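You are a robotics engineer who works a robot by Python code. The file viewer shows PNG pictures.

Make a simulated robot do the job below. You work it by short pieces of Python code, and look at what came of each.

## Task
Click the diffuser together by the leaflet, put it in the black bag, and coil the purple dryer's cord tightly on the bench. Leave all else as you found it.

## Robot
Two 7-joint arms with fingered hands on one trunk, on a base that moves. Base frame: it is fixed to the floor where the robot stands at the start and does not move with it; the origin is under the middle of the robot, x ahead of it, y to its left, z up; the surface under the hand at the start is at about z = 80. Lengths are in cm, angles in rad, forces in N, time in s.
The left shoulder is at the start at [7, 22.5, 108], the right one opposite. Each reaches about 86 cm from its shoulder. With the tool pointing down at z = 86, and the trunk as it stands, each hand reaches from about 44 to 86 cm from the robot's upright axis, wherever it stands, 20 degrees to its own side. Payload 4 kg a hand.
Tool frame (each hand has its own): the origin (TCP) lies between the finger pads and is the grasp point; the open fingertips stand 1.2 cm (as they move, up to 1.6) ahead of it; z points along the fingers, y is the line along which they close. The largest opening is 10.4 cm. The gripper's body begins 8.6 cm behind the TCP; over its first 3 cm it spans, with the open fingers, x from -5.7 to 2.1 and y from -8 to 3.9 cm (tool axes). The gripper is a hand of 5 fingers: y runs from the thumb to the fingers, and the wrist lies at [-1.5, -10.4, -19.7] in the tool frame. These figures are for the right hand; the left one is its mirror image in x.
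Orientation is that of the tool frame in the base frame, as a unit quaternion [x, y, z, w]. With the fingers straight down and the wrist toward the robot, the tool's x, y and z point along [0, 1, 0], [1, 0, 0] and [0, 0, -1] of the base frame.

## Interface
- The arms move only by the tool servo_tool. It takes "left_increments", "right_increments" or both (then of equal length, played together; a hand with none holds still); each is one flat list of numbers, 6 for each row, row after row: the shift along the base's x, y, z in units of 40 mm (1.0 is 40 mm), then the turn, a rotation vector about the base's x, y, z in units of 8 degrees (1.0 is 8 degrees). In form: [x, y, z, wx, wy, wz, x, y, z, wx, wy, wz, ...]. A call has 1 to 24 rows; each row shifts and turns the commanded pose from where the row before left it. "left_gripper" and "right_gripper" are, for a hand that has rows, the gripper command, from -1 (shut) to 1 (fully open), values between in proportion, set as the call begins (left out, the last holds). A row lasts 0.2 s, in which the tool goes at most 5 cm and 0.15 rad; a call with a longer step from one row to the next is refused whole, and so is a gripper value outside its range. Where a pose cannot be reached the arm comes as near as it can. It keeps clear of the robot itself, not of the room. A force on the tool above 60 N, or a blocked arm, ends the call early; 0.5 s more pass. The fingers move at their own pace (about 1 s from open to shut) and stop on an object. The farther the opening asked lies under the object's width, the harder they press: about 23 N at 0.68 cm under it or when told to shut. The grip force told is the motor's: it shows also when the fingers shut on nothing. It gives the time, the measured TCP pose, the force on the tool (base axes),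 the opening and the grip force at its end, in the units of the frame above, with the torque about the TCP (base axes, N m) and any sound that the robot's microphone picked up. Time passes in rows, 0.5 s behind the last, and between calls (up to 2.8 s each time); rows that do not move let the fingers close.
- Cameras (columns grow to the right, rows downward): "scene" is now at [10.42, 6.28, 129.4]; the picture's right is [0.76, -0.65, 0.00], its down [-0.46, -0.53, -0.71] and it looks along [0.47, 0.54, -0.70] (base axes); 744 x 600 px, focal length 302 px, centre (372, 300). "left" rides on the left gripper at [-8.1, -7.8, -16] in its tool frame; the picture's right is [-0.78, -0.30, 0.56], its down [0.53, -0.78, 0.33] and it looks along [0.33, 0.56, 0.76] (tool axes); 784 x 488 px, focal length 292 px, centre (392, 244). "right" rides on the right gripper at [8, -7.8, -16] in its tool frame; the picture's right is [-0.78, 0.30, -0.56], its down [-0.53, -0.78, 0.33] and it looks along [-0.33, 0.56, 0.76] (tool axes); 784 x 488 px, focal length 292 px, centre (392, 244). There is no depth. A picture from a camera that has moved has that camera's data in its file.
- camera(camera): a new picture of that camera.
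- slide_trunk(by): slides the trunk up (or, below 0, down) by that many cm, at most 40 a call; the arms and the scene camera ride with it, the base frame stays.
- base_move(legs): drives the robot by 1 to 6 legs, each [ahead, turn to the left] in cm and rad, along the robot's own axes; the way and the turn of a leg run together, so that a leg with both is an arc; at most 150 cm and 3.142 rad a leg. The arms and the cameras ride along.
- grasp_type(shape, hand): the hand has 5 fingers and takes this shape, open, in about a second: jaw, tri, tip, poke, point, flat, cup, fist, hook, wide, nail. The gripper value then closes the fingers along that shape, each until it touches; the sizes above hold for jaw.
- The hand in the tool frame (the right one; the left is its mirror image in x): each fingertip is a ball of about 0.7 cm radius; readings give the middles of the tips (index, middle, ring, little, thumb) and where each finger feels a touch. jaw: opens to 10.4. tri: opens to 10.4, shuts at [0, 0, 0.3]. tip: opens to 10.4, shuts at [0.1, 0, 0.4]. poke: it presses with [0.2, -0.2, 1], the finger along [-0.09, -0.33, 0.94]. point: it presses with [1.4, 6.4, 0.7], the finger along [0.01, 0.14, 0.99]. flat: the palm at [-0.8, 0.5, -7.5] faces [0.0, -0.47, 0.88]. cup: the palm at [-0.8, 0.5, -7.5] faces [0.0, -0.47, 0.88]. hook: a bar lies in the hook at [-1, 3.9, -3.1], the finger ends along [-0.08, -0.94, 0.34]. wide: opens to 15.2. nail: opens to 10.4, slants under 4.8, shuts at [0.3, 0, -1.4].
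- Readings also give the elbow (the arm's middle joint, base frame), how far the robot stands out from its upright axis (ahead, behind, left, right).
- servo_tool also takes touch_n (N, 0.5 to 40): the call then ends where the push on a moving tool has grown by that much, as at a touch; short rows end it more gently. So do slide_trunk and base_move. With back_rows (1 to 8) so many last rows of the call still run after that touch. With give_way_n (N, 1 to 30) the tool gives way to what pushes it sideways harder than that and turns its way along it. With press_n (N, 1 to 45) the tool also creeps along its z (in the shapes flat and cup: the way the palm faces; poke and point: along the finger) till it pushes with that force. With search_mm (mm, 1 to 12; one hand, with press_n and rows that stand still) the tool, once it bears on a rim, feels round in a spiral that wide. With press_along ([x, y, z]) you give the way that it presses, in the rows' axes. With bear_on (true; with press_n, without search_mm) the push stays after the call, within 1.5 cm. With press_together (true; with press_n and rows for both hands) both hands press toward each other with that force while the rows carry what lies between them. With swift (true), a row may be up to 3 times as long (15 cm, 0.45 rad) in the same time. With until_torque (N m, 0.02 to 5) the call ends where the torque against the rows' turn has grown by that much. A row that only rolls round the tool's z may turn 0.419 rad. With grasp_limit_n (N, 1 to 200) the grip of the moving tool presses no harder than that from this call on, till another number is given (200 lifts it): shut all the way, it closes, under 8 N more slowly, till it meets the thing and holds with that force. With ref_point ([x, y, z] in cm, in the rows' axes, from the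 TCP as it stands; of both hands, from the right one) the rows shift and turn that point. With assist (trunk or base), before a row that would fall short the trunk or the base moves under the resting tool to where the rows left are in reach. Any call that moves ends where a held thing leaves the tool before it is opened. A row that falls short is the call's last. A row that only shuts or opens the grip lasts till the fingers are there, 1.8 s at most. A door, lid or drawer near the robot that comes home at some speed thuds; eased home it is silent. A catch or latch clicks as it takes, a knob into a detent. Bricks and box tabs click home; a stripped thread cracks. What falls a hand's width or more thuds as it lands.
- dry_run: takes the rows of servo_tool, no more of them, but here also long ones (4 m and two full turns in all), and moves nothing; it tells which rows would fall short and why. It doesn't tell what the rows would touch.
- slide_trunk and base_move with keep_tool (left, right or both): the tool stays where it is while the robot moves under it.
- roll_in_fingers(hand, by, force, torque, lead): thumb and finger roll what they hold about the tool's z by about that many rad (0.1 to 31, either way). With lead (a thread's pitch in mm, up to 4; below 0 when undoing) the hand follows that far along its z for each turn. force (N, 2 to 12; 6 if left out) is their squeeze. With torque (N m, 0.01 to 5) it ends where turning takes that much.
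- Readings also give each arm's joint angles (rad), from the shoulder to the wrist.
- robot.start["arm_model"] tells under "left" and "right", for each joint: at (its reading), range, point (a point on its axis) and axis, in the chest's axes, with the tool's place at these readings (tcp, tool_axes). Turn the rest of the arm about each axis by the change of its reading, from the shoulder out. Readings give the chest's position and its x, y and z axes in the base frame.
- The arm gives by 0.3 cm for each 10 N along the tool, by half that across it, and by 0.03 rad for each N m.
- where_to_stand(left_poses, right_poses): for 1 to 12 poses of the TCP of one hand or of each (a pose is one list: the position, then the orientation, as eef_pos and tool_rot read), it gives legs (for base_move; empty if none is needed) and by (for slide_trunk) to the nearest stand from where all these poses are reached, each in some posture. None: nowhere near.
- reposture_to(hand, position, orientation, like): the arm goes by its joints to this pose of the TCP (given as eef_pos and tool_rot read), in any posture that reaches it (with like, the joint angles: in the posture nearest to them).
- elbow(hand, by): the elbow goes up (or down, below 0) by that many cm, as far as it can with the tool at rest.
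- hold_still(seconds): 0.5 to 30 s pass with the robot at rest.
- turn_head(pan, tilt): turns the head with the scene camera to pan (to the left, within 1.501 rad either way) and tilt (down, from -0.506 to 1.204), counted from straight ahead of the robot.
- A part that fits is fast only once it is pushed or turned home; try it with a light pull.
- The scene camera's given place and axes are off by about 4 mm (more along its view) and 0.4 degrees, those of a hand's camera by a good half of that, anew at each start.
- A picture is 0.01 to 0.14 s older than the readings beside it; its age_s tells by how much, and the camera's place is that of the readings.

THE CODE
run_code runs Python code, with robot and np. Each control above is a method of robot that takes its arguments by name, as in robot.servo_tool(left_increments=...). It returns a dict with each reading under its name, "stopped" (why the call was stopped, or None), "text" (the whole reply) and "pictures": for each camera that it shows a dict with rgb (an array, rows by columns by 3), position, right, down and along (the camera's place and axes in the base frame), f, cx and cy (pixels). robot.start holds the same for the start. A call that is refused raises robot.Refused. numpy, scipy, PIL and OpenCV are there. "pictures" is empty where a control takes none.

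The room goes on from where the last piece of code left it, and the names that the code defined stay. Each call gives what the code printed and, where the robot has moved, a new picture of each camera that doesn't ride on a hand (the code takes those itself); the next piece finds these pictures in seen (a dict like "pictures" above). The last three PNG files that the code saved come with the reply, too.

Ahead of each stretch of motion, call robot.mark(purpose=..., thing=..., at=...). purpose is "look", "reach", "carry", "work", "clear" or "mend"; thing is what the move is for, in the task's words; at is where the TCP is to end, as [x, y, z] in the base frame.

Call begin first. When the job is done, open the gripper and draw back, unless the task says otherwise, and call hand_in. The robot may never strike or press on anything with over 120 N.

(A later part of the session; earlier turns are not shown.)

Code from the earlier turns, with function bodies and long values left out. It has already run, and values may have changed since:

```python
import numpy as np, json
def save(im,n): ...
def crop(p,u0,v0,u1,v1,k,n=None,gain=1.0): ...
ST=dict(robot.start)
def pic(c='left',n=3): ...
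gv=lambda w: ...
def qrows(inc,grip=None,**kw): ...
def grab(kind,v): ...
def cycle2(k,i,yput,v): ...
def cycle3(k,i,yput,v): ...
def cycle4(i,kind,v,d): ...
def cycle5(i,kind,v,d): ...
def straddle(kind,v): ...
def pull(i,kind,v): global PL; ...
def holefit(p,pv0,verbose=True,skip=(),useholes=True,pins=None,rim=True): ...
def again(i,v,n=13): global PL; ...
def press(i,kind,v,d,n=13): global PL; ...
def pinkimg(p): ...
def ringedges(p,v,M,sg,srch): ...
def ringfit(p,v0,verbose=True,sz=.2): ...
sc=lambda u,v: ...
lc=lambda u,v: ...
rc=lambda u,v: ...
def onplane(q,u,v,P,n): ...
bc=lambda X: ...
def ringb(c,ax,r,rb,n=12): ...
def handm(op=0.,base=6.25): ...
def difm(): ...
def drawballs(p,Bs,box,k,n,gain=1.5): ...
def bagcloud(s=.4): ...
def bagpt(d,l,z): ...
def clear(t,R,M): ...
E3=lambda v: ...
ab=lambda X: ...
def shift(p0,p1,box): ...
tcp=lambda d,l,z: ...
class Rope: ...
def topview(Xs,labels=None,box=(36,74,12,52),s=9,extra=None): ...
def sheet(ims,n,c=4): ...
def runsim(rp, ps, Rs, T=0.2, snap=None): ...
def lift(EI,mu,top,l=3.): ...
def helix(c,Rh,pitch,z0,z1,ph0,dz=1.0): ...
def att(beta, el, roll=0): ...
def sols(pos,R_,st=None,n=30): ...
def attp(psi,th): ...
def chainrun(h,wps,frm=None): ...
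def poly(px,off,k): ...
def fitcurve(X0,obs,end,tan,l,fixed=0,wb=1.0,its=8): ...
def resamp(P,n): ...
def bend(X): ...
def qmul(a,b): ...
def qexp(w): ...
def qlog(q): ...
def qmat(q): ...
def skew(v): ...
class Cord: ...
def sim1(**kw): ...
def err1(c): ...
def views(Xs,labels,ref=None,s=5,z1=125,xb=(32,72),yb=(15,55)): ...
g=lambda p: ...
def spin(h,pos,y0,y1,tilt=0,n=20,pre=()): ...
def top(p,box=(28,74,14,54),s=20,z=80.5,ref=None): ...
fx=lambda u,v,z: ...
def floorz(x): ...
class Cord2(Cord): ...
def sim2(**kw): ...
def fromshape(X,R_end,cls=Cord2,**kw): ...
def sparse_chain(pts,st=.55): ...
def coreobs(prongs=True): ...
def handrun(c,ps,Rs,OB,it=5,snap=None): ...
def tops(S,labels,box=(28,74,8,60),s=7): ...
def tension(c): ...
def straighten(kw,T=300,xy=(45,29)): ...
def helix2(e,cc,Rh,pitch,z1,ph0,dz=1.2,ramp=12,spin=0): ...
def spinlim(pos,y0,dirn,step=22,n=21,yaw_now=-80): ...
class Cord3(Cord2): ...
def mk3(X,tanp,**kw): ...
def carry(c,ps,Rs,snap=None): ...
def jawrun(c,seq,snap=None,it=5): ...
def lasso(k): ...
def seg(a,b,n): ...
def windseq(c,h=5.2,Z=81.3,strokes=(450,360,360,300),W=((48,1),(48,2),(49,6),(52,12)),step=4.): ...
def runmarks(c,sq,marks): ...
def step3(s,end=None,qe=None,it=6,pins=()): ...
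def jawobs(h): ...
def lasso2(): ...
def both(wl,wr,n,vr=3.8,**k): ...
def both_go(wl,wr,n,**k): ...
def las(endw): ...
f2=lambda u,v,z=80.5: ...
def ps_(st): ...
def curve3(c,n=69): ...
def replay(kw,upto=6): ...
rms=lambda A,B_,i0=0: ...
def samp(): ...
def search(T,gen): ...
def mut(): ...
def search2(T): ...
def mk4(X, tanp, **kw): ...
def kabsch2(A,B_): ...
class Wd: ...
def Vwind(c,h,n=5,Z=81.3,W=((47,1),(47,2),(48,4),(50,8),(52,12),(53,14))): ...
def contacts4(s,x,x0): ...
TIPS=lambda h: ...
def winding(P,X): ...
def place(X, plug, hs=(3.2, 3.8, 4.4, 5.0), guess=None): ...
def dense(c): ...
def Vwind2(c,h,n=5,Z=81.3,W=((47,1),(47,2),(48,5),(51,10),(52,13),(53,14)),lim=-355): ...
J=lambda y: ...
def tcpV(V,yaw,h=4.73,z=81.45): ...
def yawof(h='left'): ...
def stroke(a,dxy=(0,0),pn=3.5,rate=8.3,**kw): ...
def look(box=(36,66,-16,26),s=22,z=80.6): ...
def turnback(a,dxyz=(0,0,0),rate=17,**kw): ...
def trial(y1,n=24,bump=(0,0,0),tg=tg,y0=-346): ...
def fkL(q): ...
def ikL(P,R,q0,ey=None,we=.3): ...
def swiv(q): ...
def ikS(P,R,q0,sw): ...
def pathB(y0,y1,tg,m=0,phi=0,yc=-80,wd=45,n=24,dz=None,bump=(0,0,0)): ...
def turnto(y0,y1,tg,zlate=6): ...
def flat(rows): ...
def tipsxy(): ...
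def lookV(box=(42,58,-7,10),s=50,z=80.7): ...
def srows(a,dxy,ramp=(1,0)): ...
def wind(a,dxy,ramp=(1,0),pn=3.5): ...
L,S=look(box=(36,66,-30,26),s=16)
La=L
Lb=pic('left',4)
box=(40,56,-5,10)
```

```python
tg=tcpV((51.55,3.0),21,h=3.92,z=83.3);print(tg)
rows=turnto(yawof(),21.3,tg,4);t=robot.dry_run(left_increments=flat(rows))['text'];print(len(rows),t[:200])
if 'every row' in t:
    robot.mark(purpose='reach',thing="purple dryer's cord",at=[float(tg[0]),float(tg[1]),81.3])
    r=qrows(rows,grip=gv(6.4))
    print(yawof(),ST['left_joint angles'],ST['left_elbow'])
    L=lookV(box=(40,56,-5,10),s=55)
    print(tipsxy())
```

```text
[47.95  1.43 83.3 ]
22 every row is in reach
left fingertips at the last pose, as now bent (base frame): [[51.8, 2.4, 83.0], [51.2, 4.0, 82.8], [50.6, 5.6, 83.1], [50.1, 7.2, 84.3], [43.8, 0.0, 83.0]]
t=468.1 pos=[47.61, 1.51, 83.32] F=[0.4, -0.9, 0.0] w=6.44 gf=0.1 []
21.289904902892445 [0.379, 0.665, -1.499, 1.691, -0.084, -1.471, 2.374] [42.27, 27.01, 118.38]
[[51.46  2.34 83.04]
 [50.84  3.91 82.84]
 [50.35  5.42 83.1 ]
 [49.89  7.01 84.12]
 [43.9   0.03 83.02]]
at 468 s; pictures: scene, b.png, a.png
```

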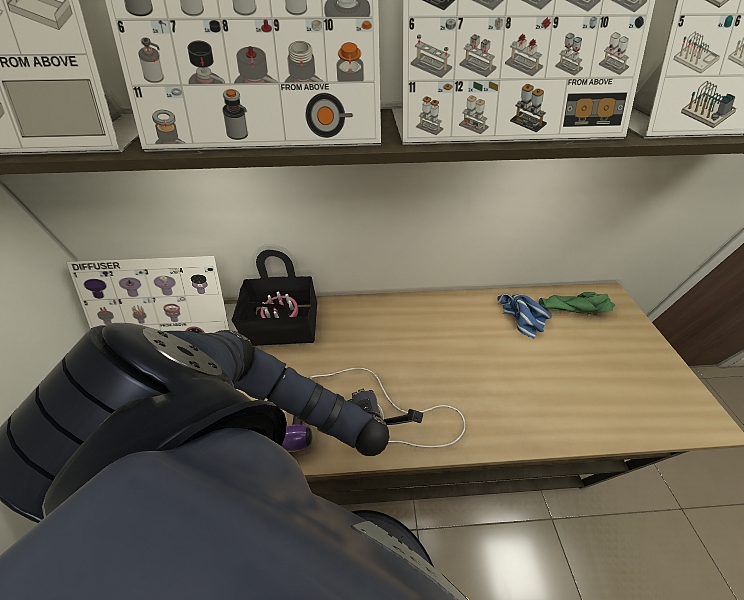

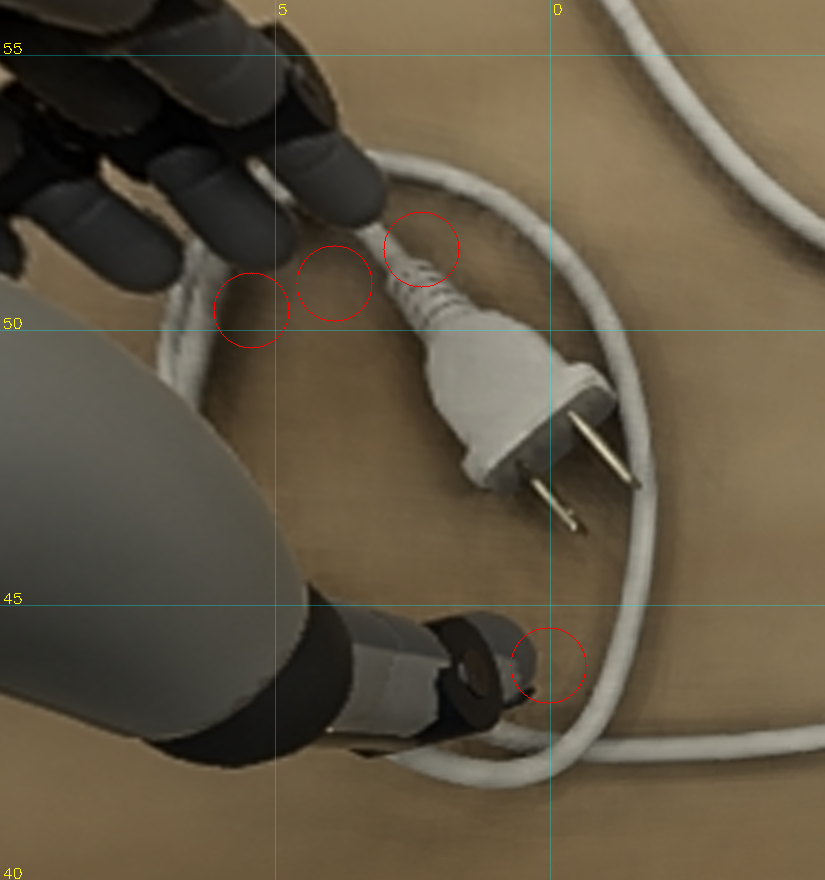

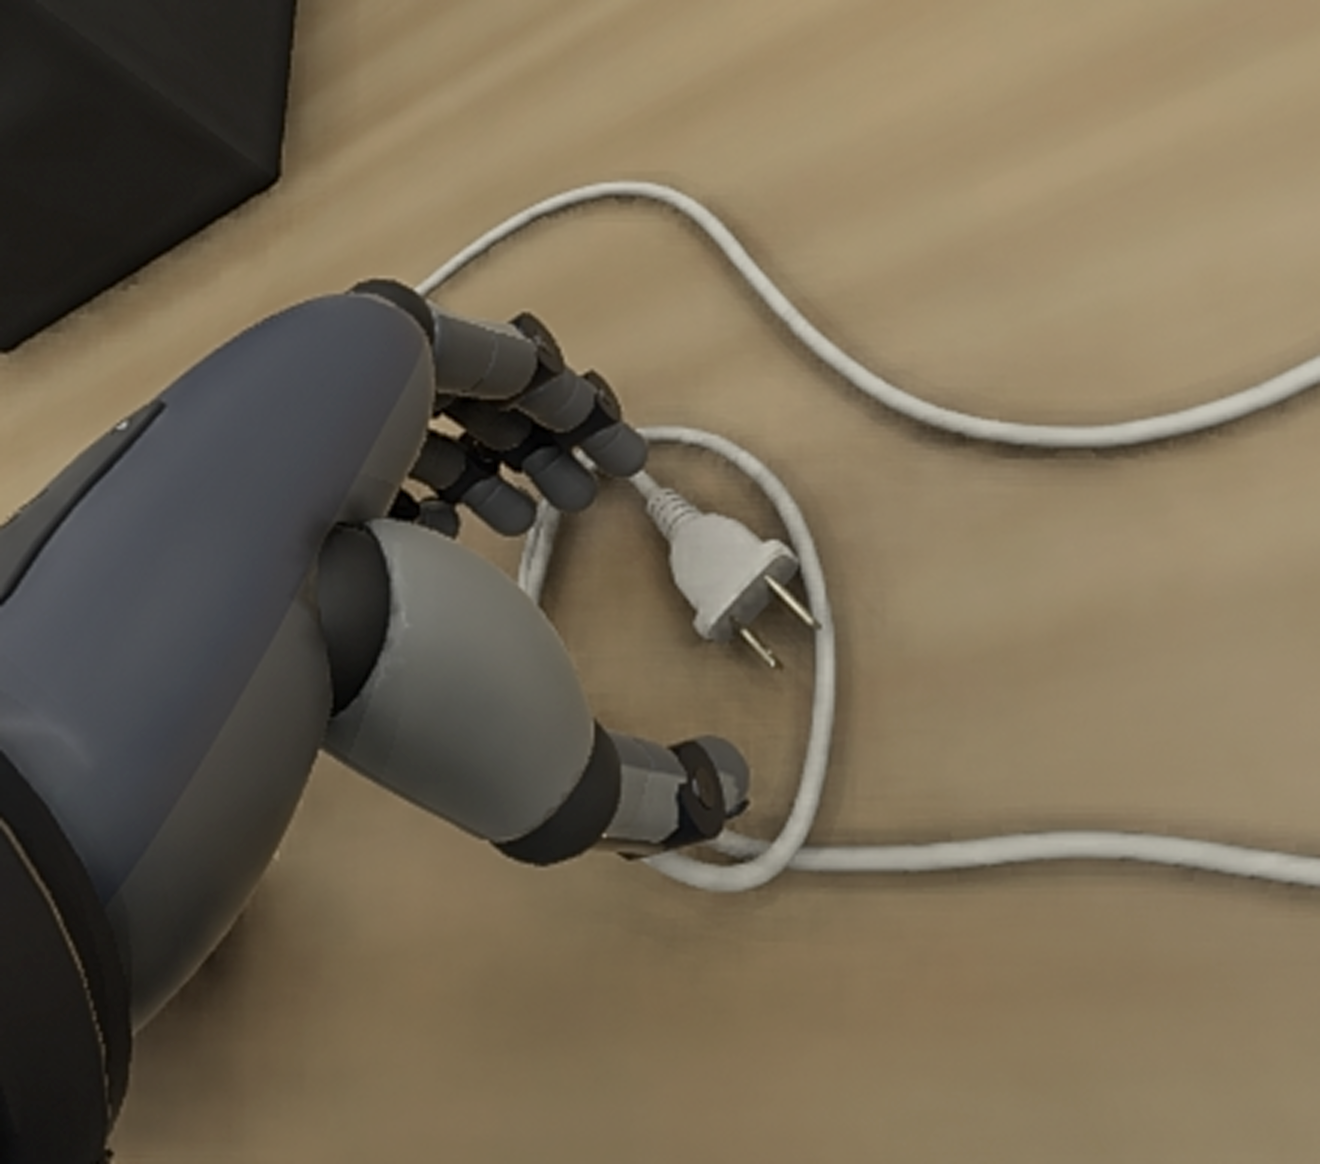

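```python
r=qrows([[.15,-.12,-.6],[.0,.0,-.5],[0,0,-.35],[0,0,-.3],[0,0,-.2],[0,0,-.2],[0,0,-.15]],touch_n=2.5)
L=lookV(box=(40,56,-5,10),s=55)
```

```text
t=470.2 pos=[47.84, 1.34, 81.35] F=[0.1, 0.6, 0.8] w=6.47 gf=0.0 ['left_touch: [-, [1.48, 3.83, 1.22], -, -, -]', "stopped in row 7 (left hand): the force on the tool changed by as much as was asked; the commanded pose now lies on the row's line, as far along as the tool got"]
at 470 s; pictures: scene, b.png, a.png
```

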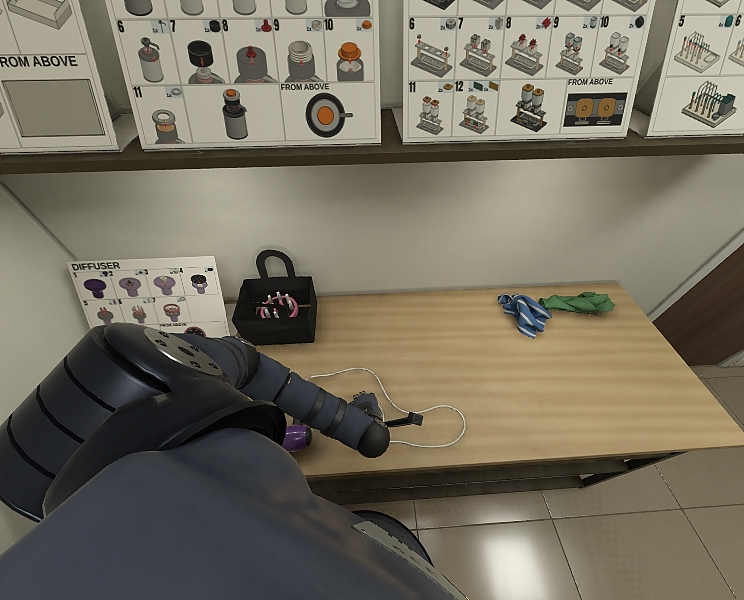

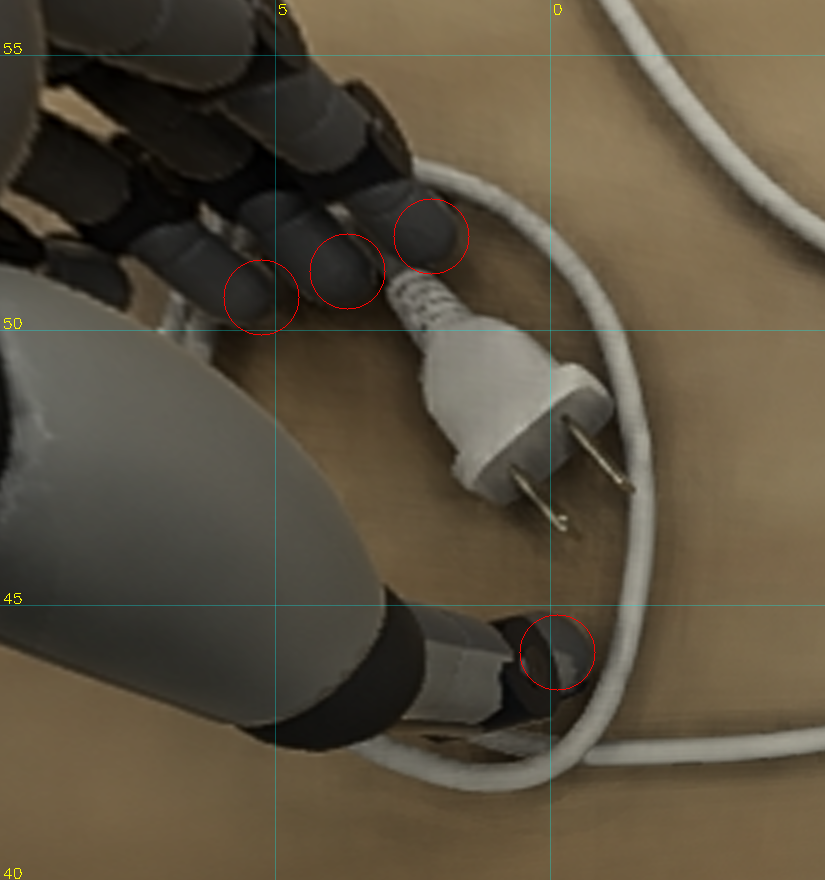

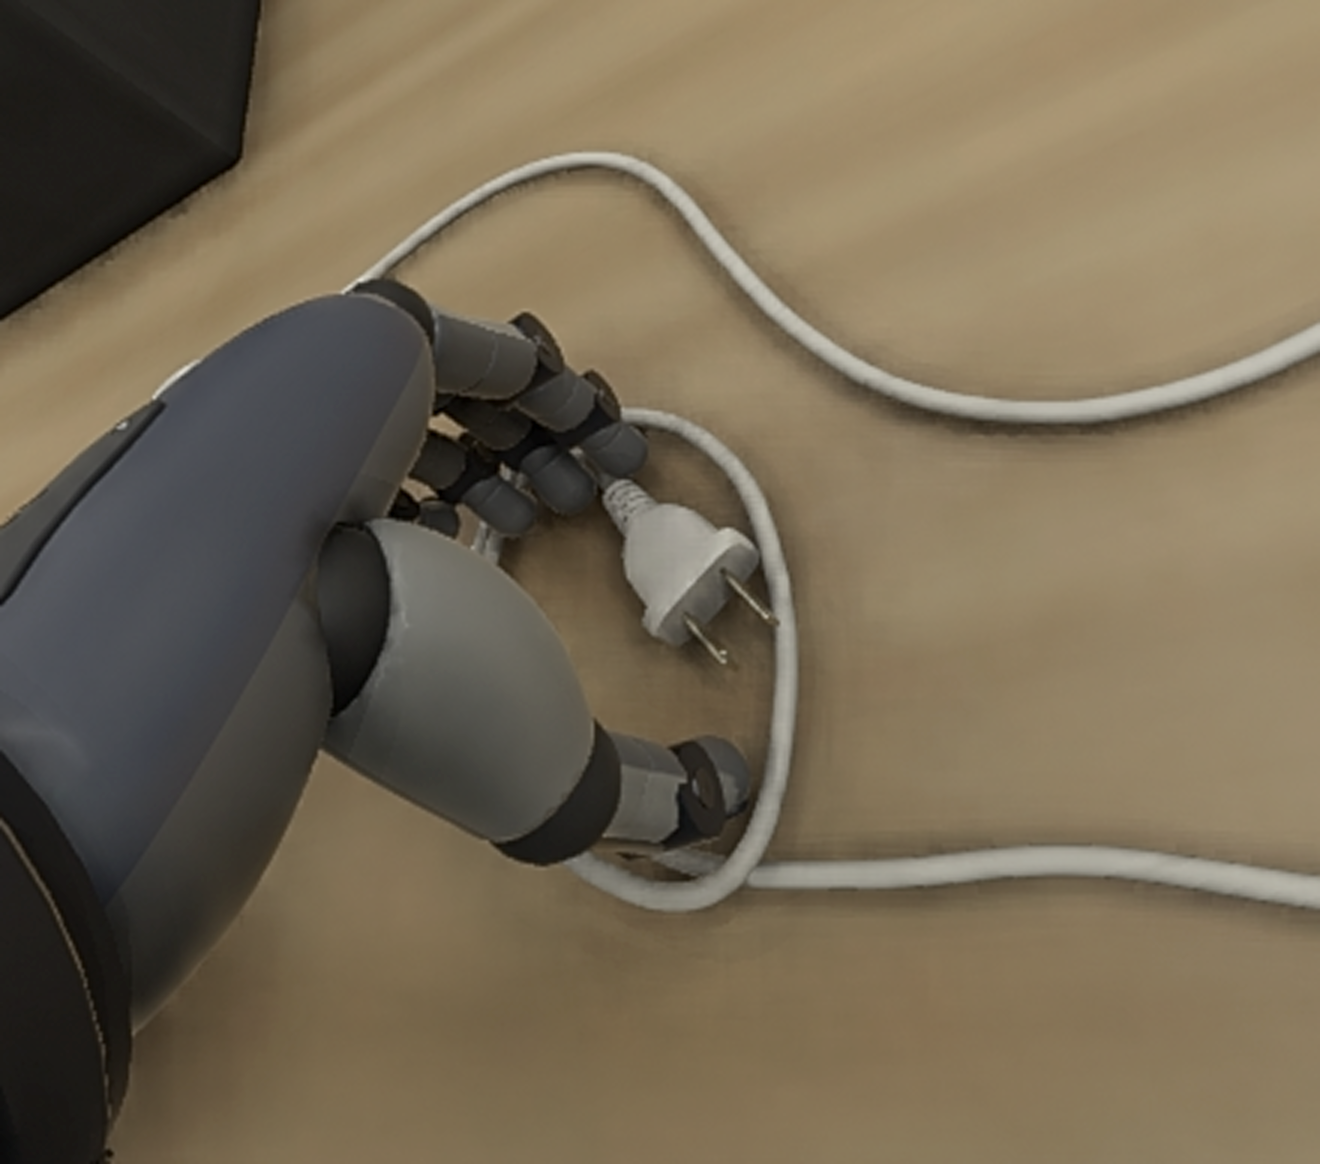

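```python
def wind(a,dxy,ramp=(1,0),pn=3.5,grip=None,**kw):
    rows=srows(a,dxy,ramp);t=robot.dry_run(left_increments=flat(rows))['text'].split('\n')[0]
    print(len(rows),t[:200])
    if 'every row' not in t: return None
    r=qrows(rows,grip=grip,press_n=pn,press_along=[0,0,-1],**kw);print(round(yawof(),1),ST['left_joint angles'],ST['left_elbow']);return r
robot.mark(purpose='work',thing="purple dryer's cord",at=[47.4,2.6,81.3])
r=wind(185,(-.4,1.3),grip=gv(7.9))
L,S=look(box=(36,66,-24,26),s=18)
```

```text
23 every row is in reach
t=475.3 pos=[47.37, 2.72, 81.29] F=[-0.5, -1.6, 2.6] w=6.67 gf=0.5 ['left_touch: [-, [1.61, 4.09, 1.2], -, -, -]']
-164.0 [0.878, 0.616, -1.923, 1.103, -1.047, 0.96, 0.99] [51.07, 20.38, 125.41]
at 475 s; pictures: scene, b.png, a.png
```

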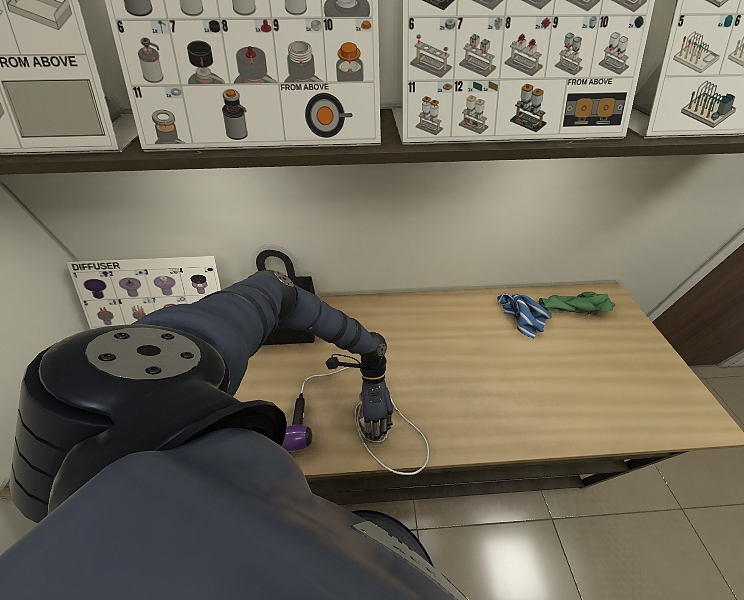

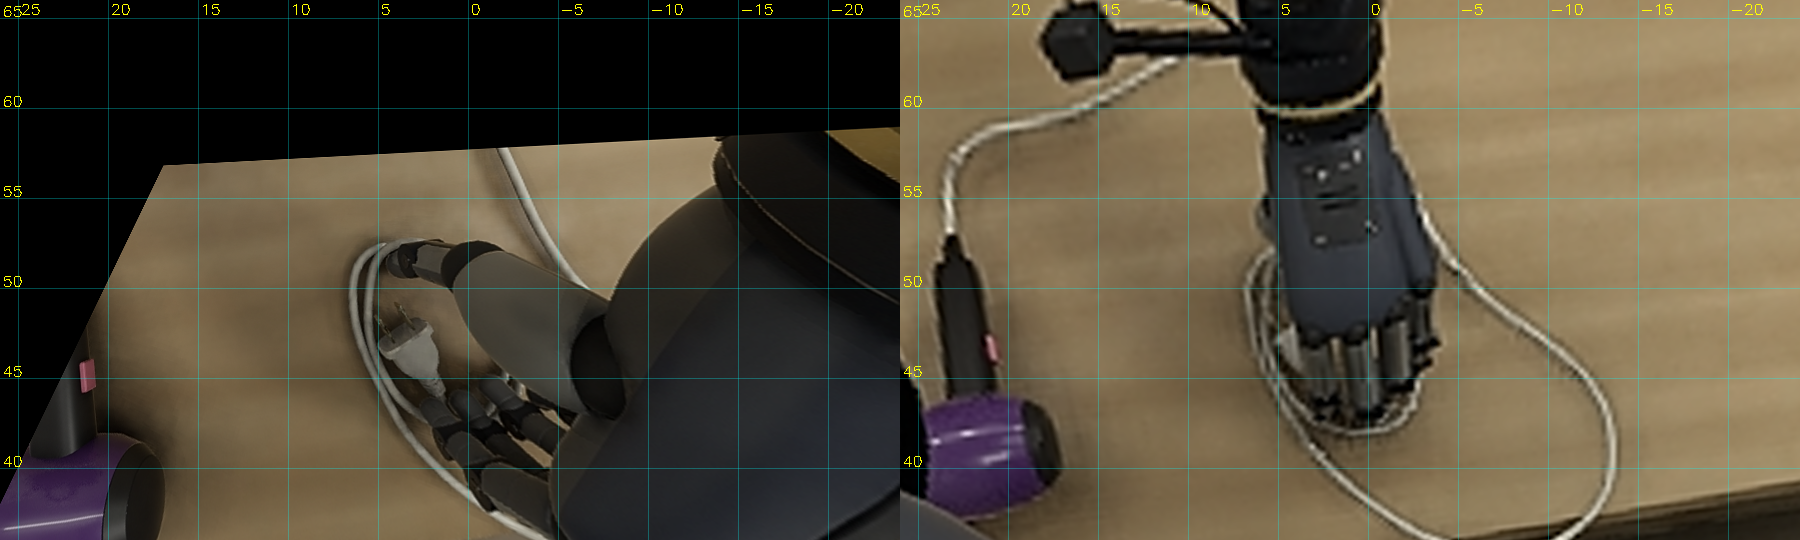

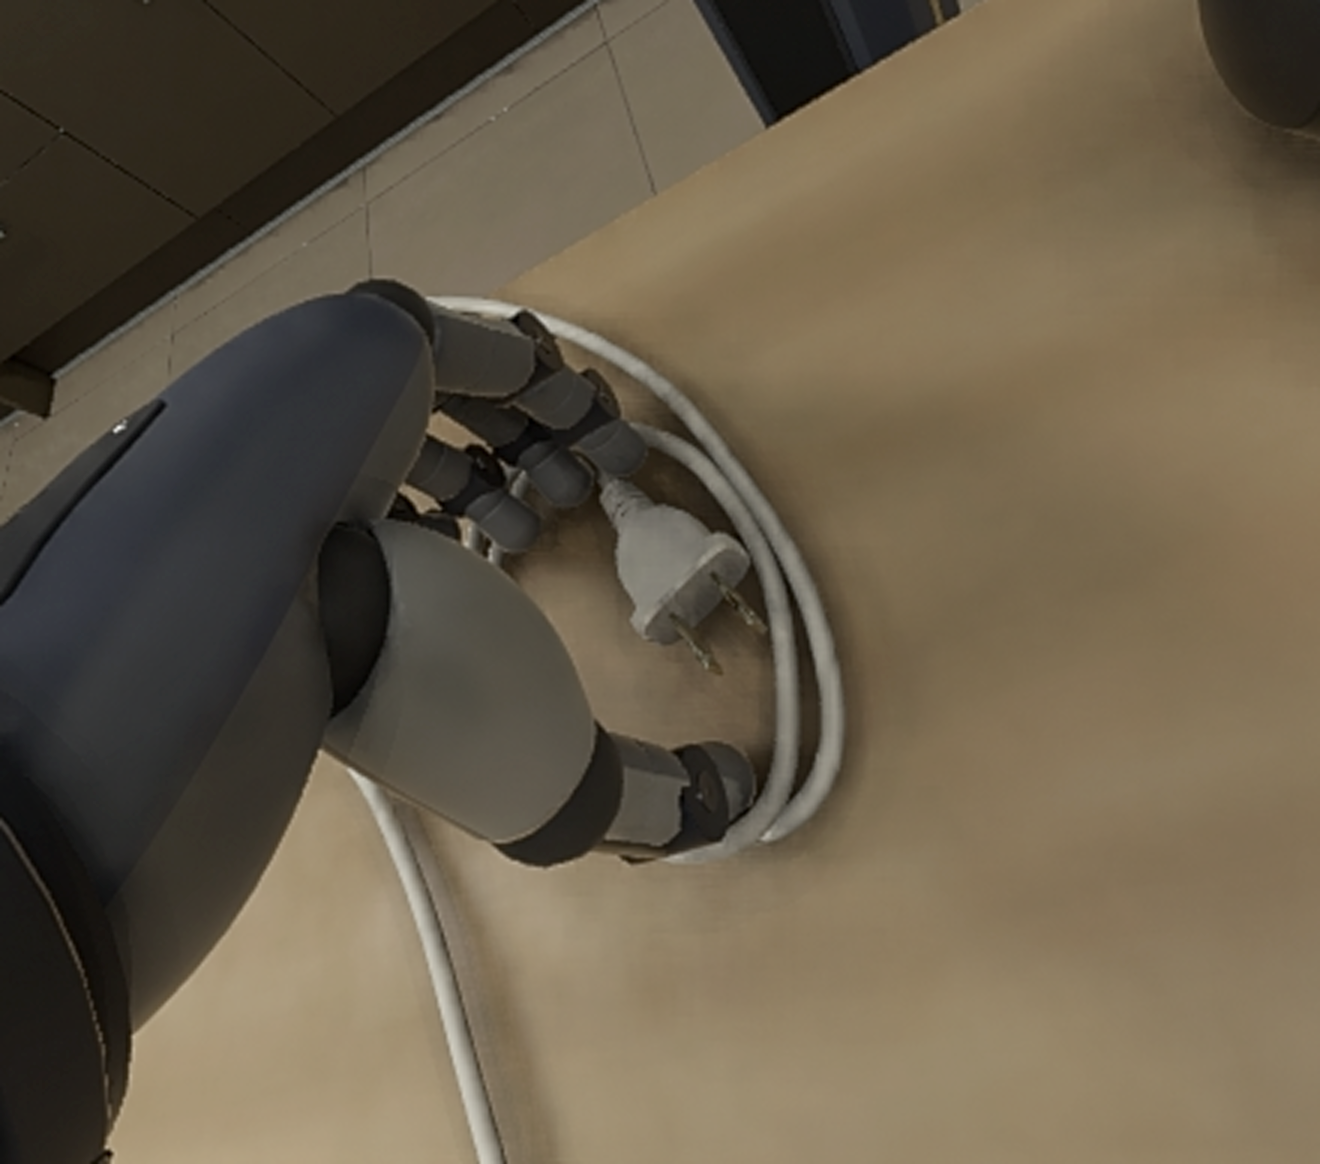

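```python
print(ST['left_fingertips'])
def wind2(a,dxy,ramp=(0,0),pn=3.5,grip=None,front=1.0,**kw):
    rows=srows(a,(0,0),ramp);n=len(rows);m=max(2,int(round(n*front)));w=np.sin(np.pi*(np.arange(m)+.5)/m)**.5;w/=w.sum()
    for i in range(m): rows[i][0]=dxy[0]*w[i];rows[i][1]=dxy[1]*w[i]
    t=robot.dry_run(left_increments=flat(rows))['text'].split('\n')[0];print(len(rows),t[:200])
    if 'every row' not in t: return None
    r=qrows(rows,grip=grip,press_n=pn,press_along=[0,0,-1],**kw);print(round(yawof(),1),ST['left_joint angles'],ST['left_fingertips']);return r
robot.mark(purpose='work',thing="purple dryer's cord",at=[50.4,4.2,81.3])
r=wind2(95,(3.0,1.5),ramp=(1,0))
L,S=look(box=(32,66,-20,26),s=18)
```

```text
[[-0.62, 3.97, 0.43], [1.08, 4.1, 0.39], [2.63, 3.53, 0.0], [4.17, 3.82, -1.3], [0.02, -4.09, 0.34]]
12 every row is in reach
t=478.1 pos=[50.28, 4.23, 81.18] F=[-1.8, -0.6, 3.7] w=6.53 gf=0.6 ['left_touch: [-, [1.43, 4.0, 1.19], -, -, -]']
101.3 [1.047, 0.325, -2.316, 1.211, -1.709, 1.234, 0.325] [[-0.61, 3.9, 0.41], [1.2, 4.03, 0.28], [2.63, 3.53, 0.0], [4.18, 3.75, -1.2], [-0.17, -4.0, 0.3]]
at 478 s; pictures: scene, b.png, a.png
```

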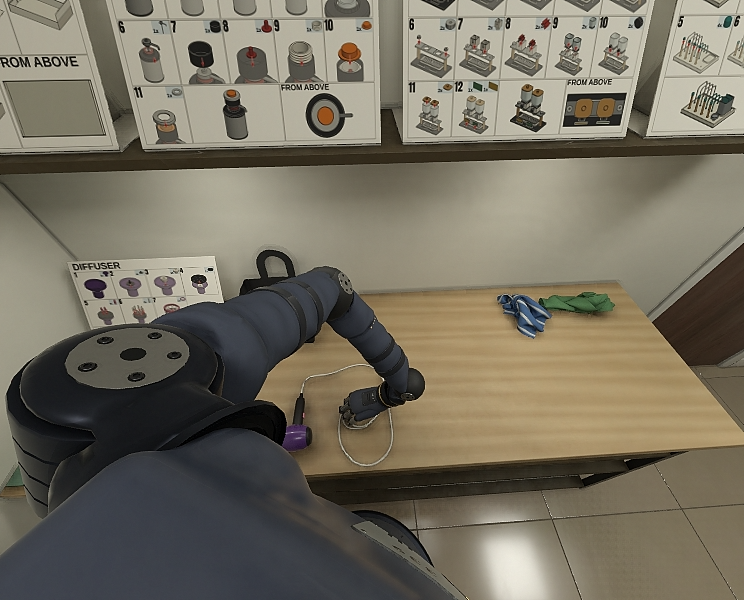

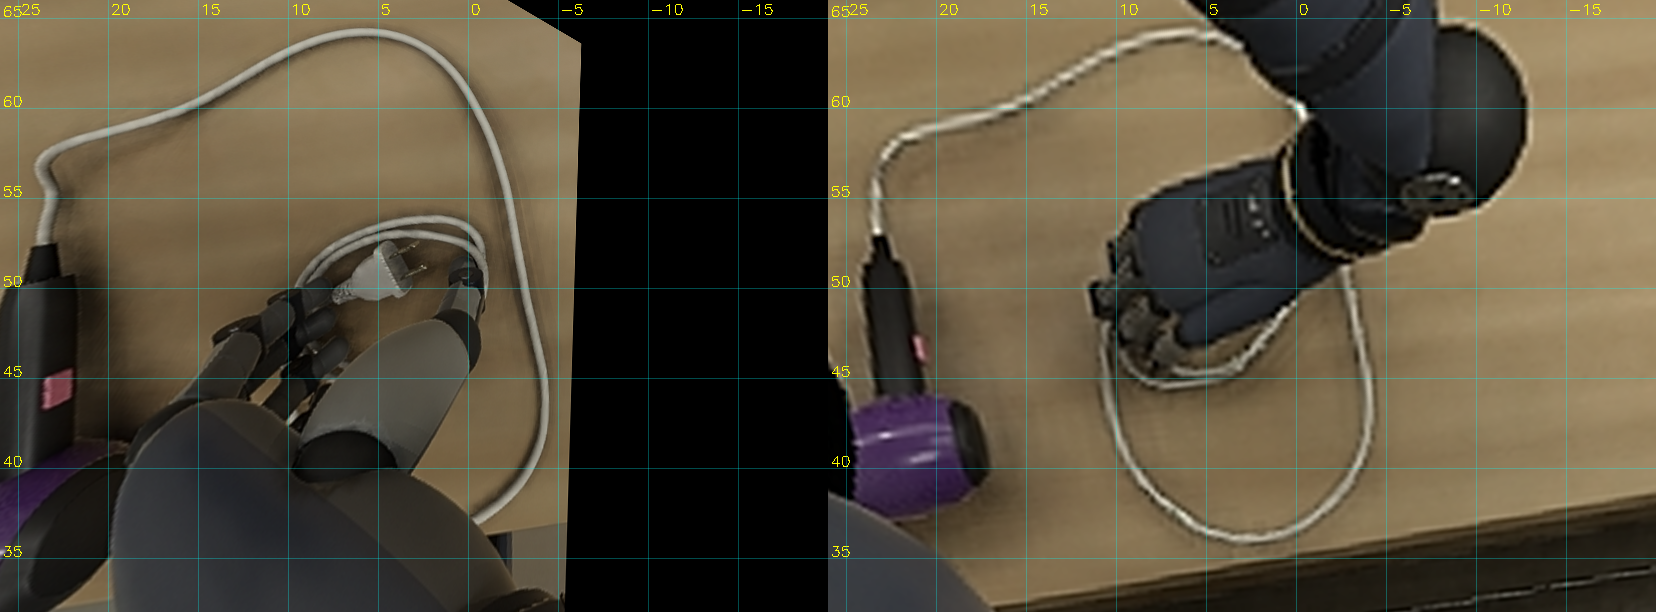

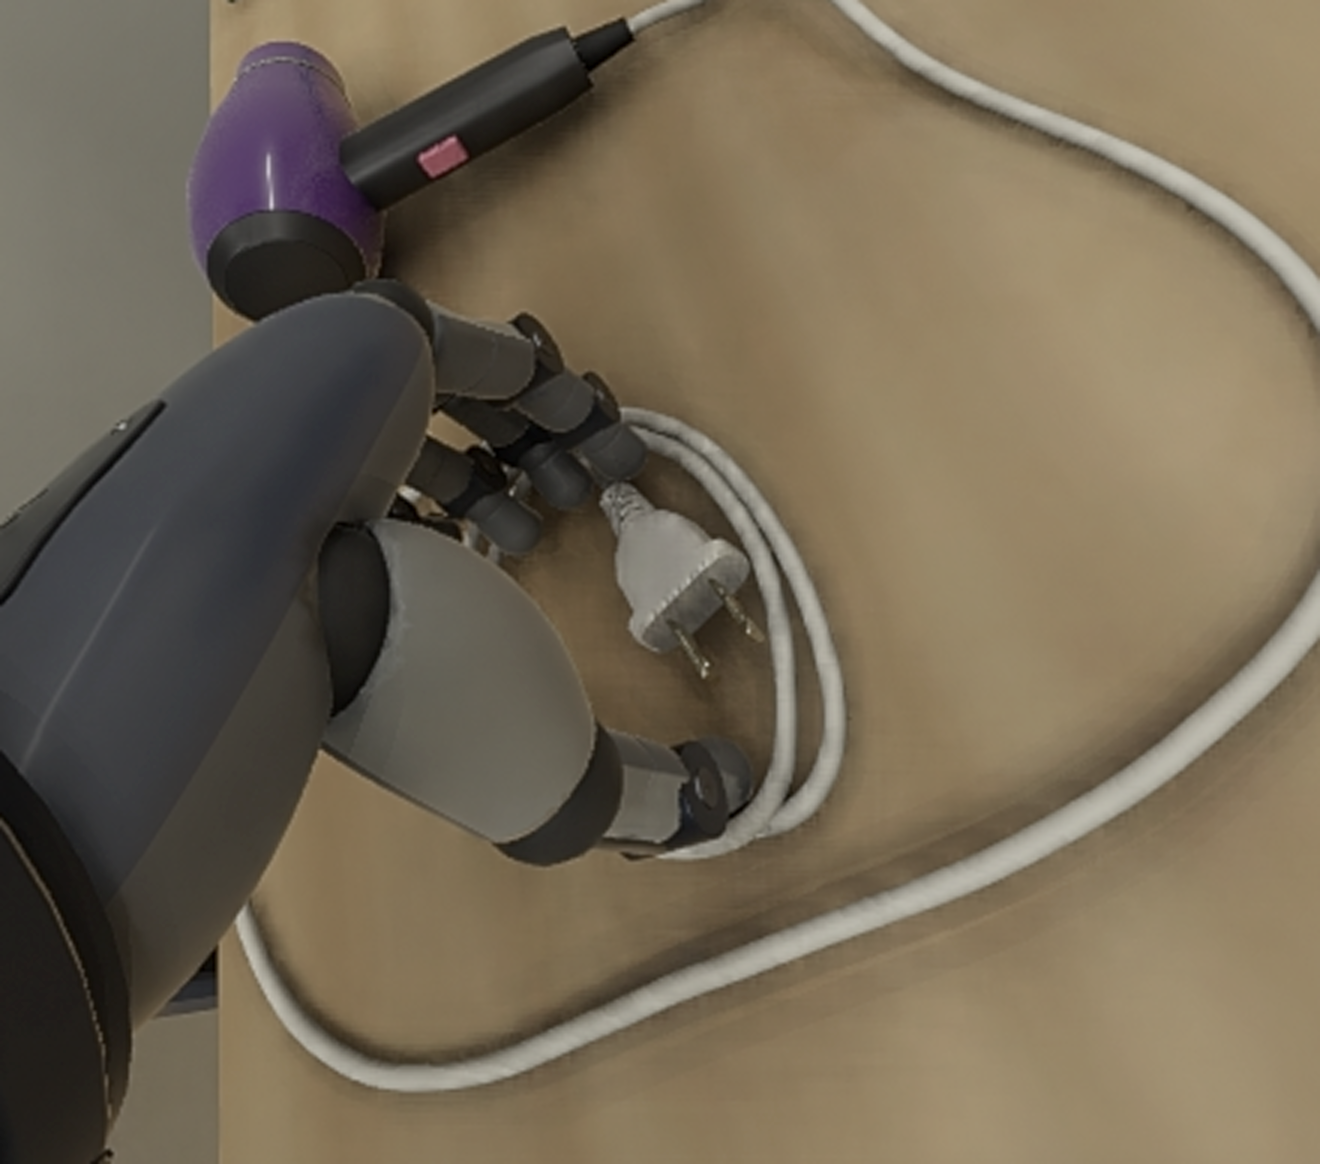

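```python
robot.mark(purpose='work',thing="purple dryer's cord",at=[51.3,4.5,81.3])
r=wind2(87.5,(1.0,0.3),ramp=(1,1))
L,S=look(box=(32,66,-14,26),s=22)
```

```text
12 every row is in reach
t=481.0 pos=[51.49, 4.56, 81.14] F=[-1.0, 1.5, 2.6] w=6.18 gf=1.0 ['left hand out of reach, approached as far as the arm can: row 12 (row 12: joint 3, 5 at its end (1 is at the shoulder); short by 0.0 cm and 0.017 rad)']
15.2 [1.068, 0.44, -2.581, 1.602, -2.847, 1.203, -0.131] [[-0.52, 3.67, 0.39], [1.11, 3.86, 0.22], [2.65, 3.15, 0.07], [4.33, 3.49, -1.26], [0.03, -3.94, 0.4]]
at 481 s; pictures: scene, b.png, a.png
```

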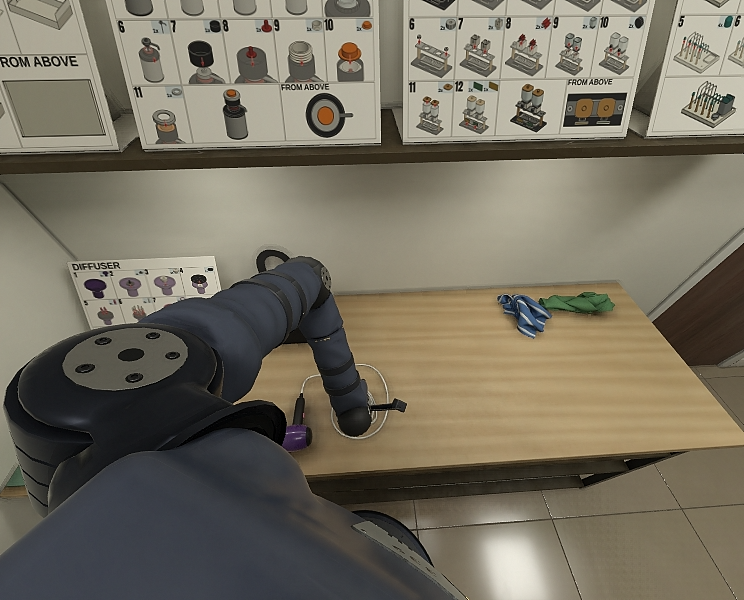

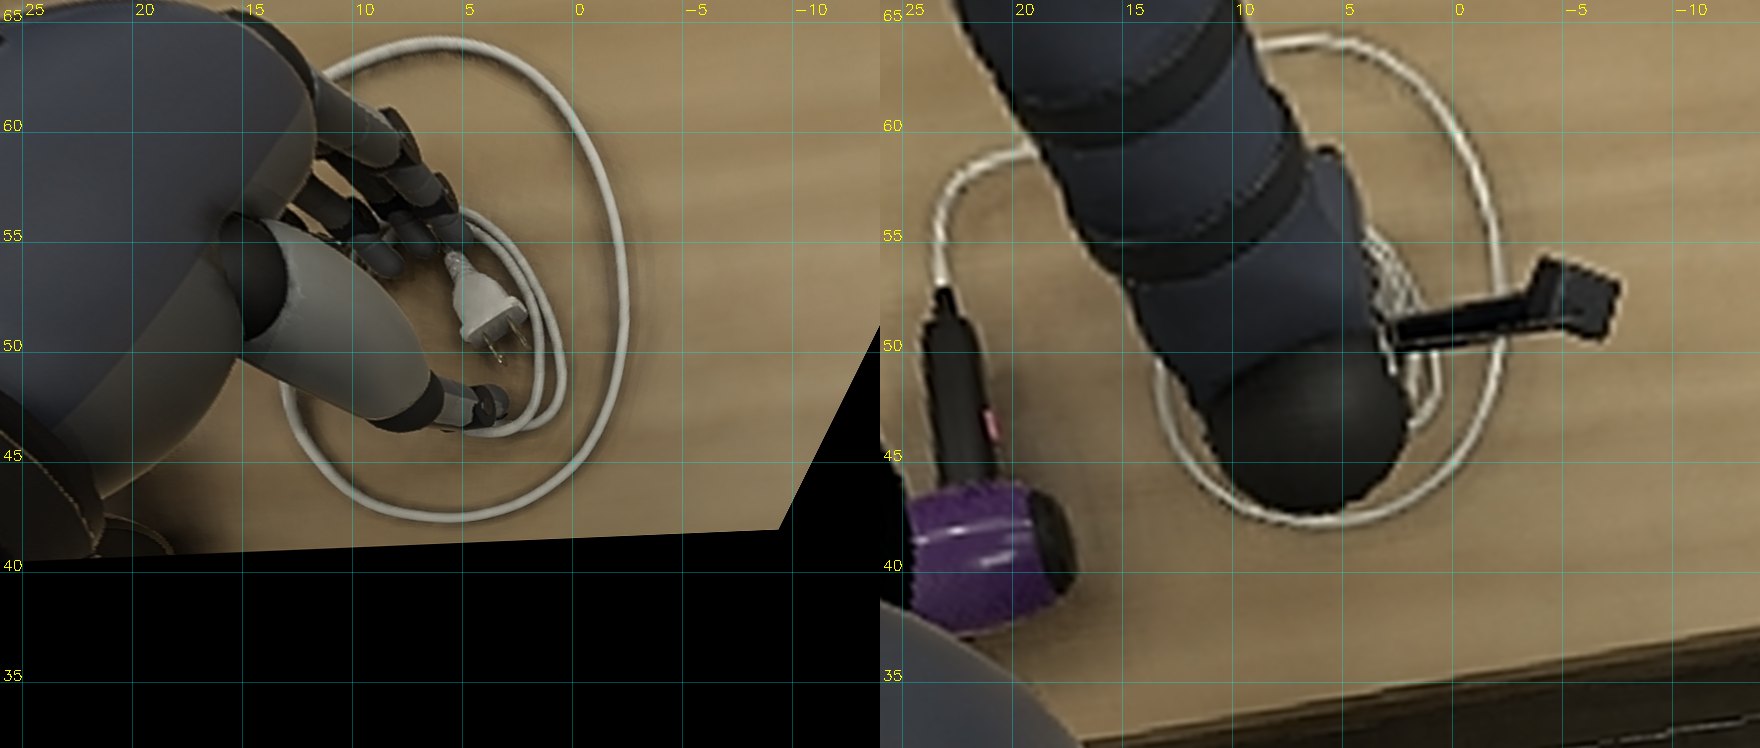

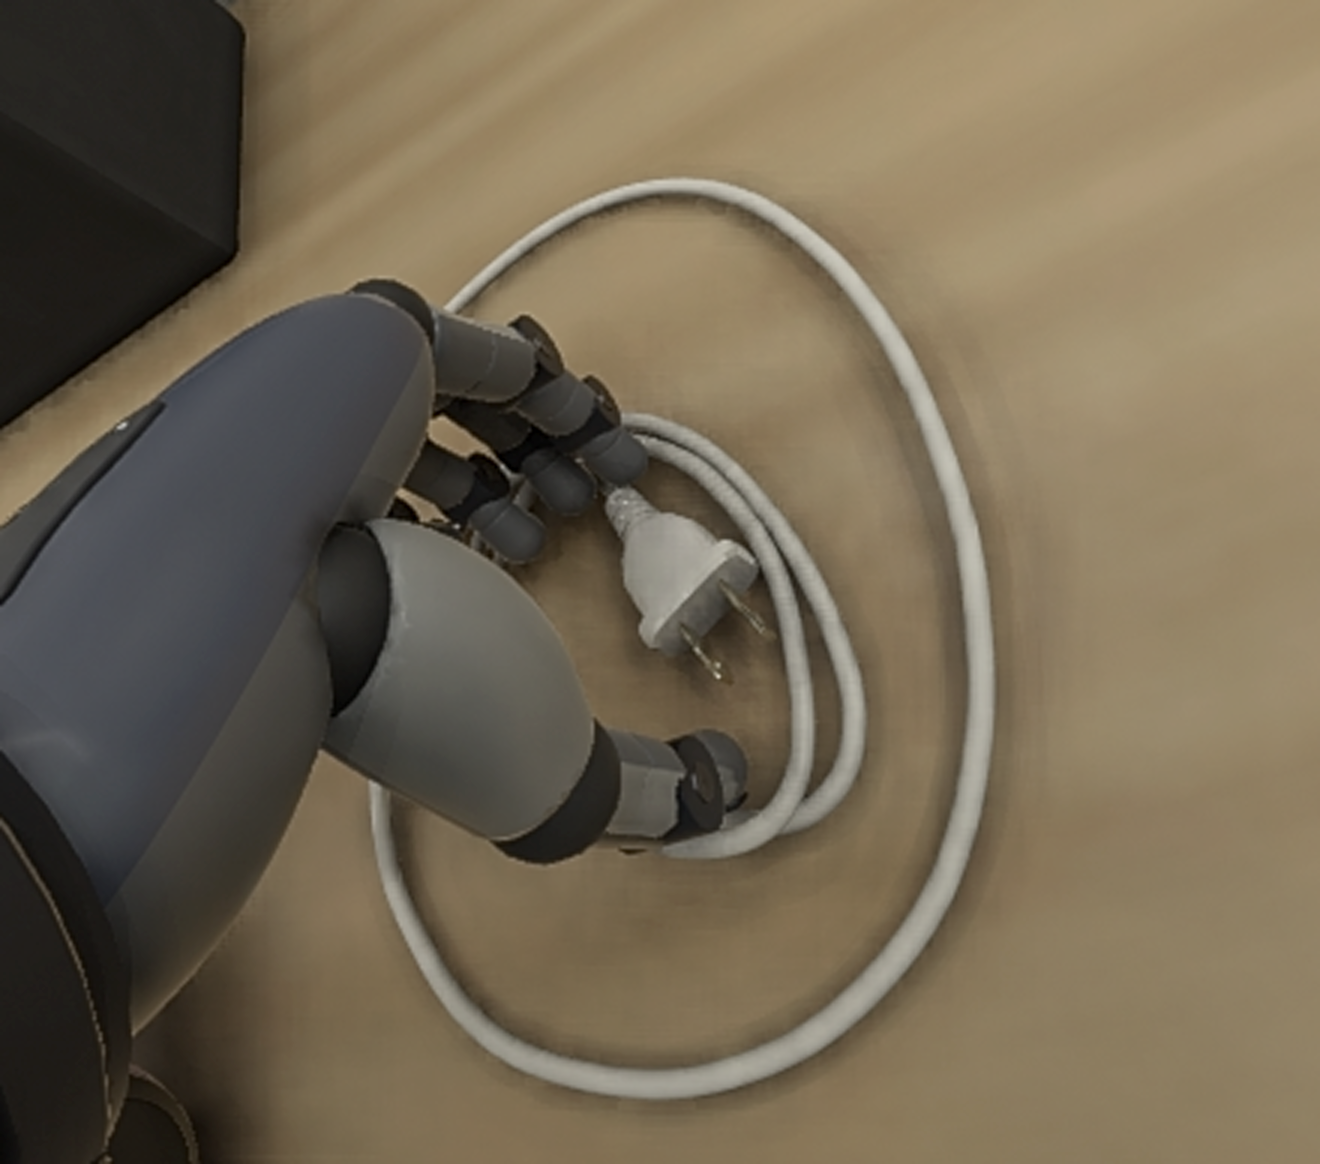

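```python
robot.mark(purpose='clear',thing="purple dryer's cord",at=[51.5,4.5,85.0])
r=qrows([[0,0,.15],[0,0,.4],[0,0,.7],[0,0,.9],[0,0,.9],[0,0,.7]],grip=gv(5.9))
L,S=look(box=(36,68,-8,26),s=24)
print(ST['left_fingertips'])
```

```text
t=482.1 pos=[51.39, 4.32, 81.75] F=[-0.1, 0.2, 0.0] w=5.7 gf=0.0 ['stopped in row 4 (left hand): the held thing left the tool; the commanded pose is now the measured one']
[[-0.58, 3.68, 0.42], [1.17, 3.68, 0.37], [2.68, 3.63, -0.03], [4.27, 3.79, -1.21], [-0.03, -3.69, 0.31]]
at 482 s; pictures: scene, b.png, a.png
```

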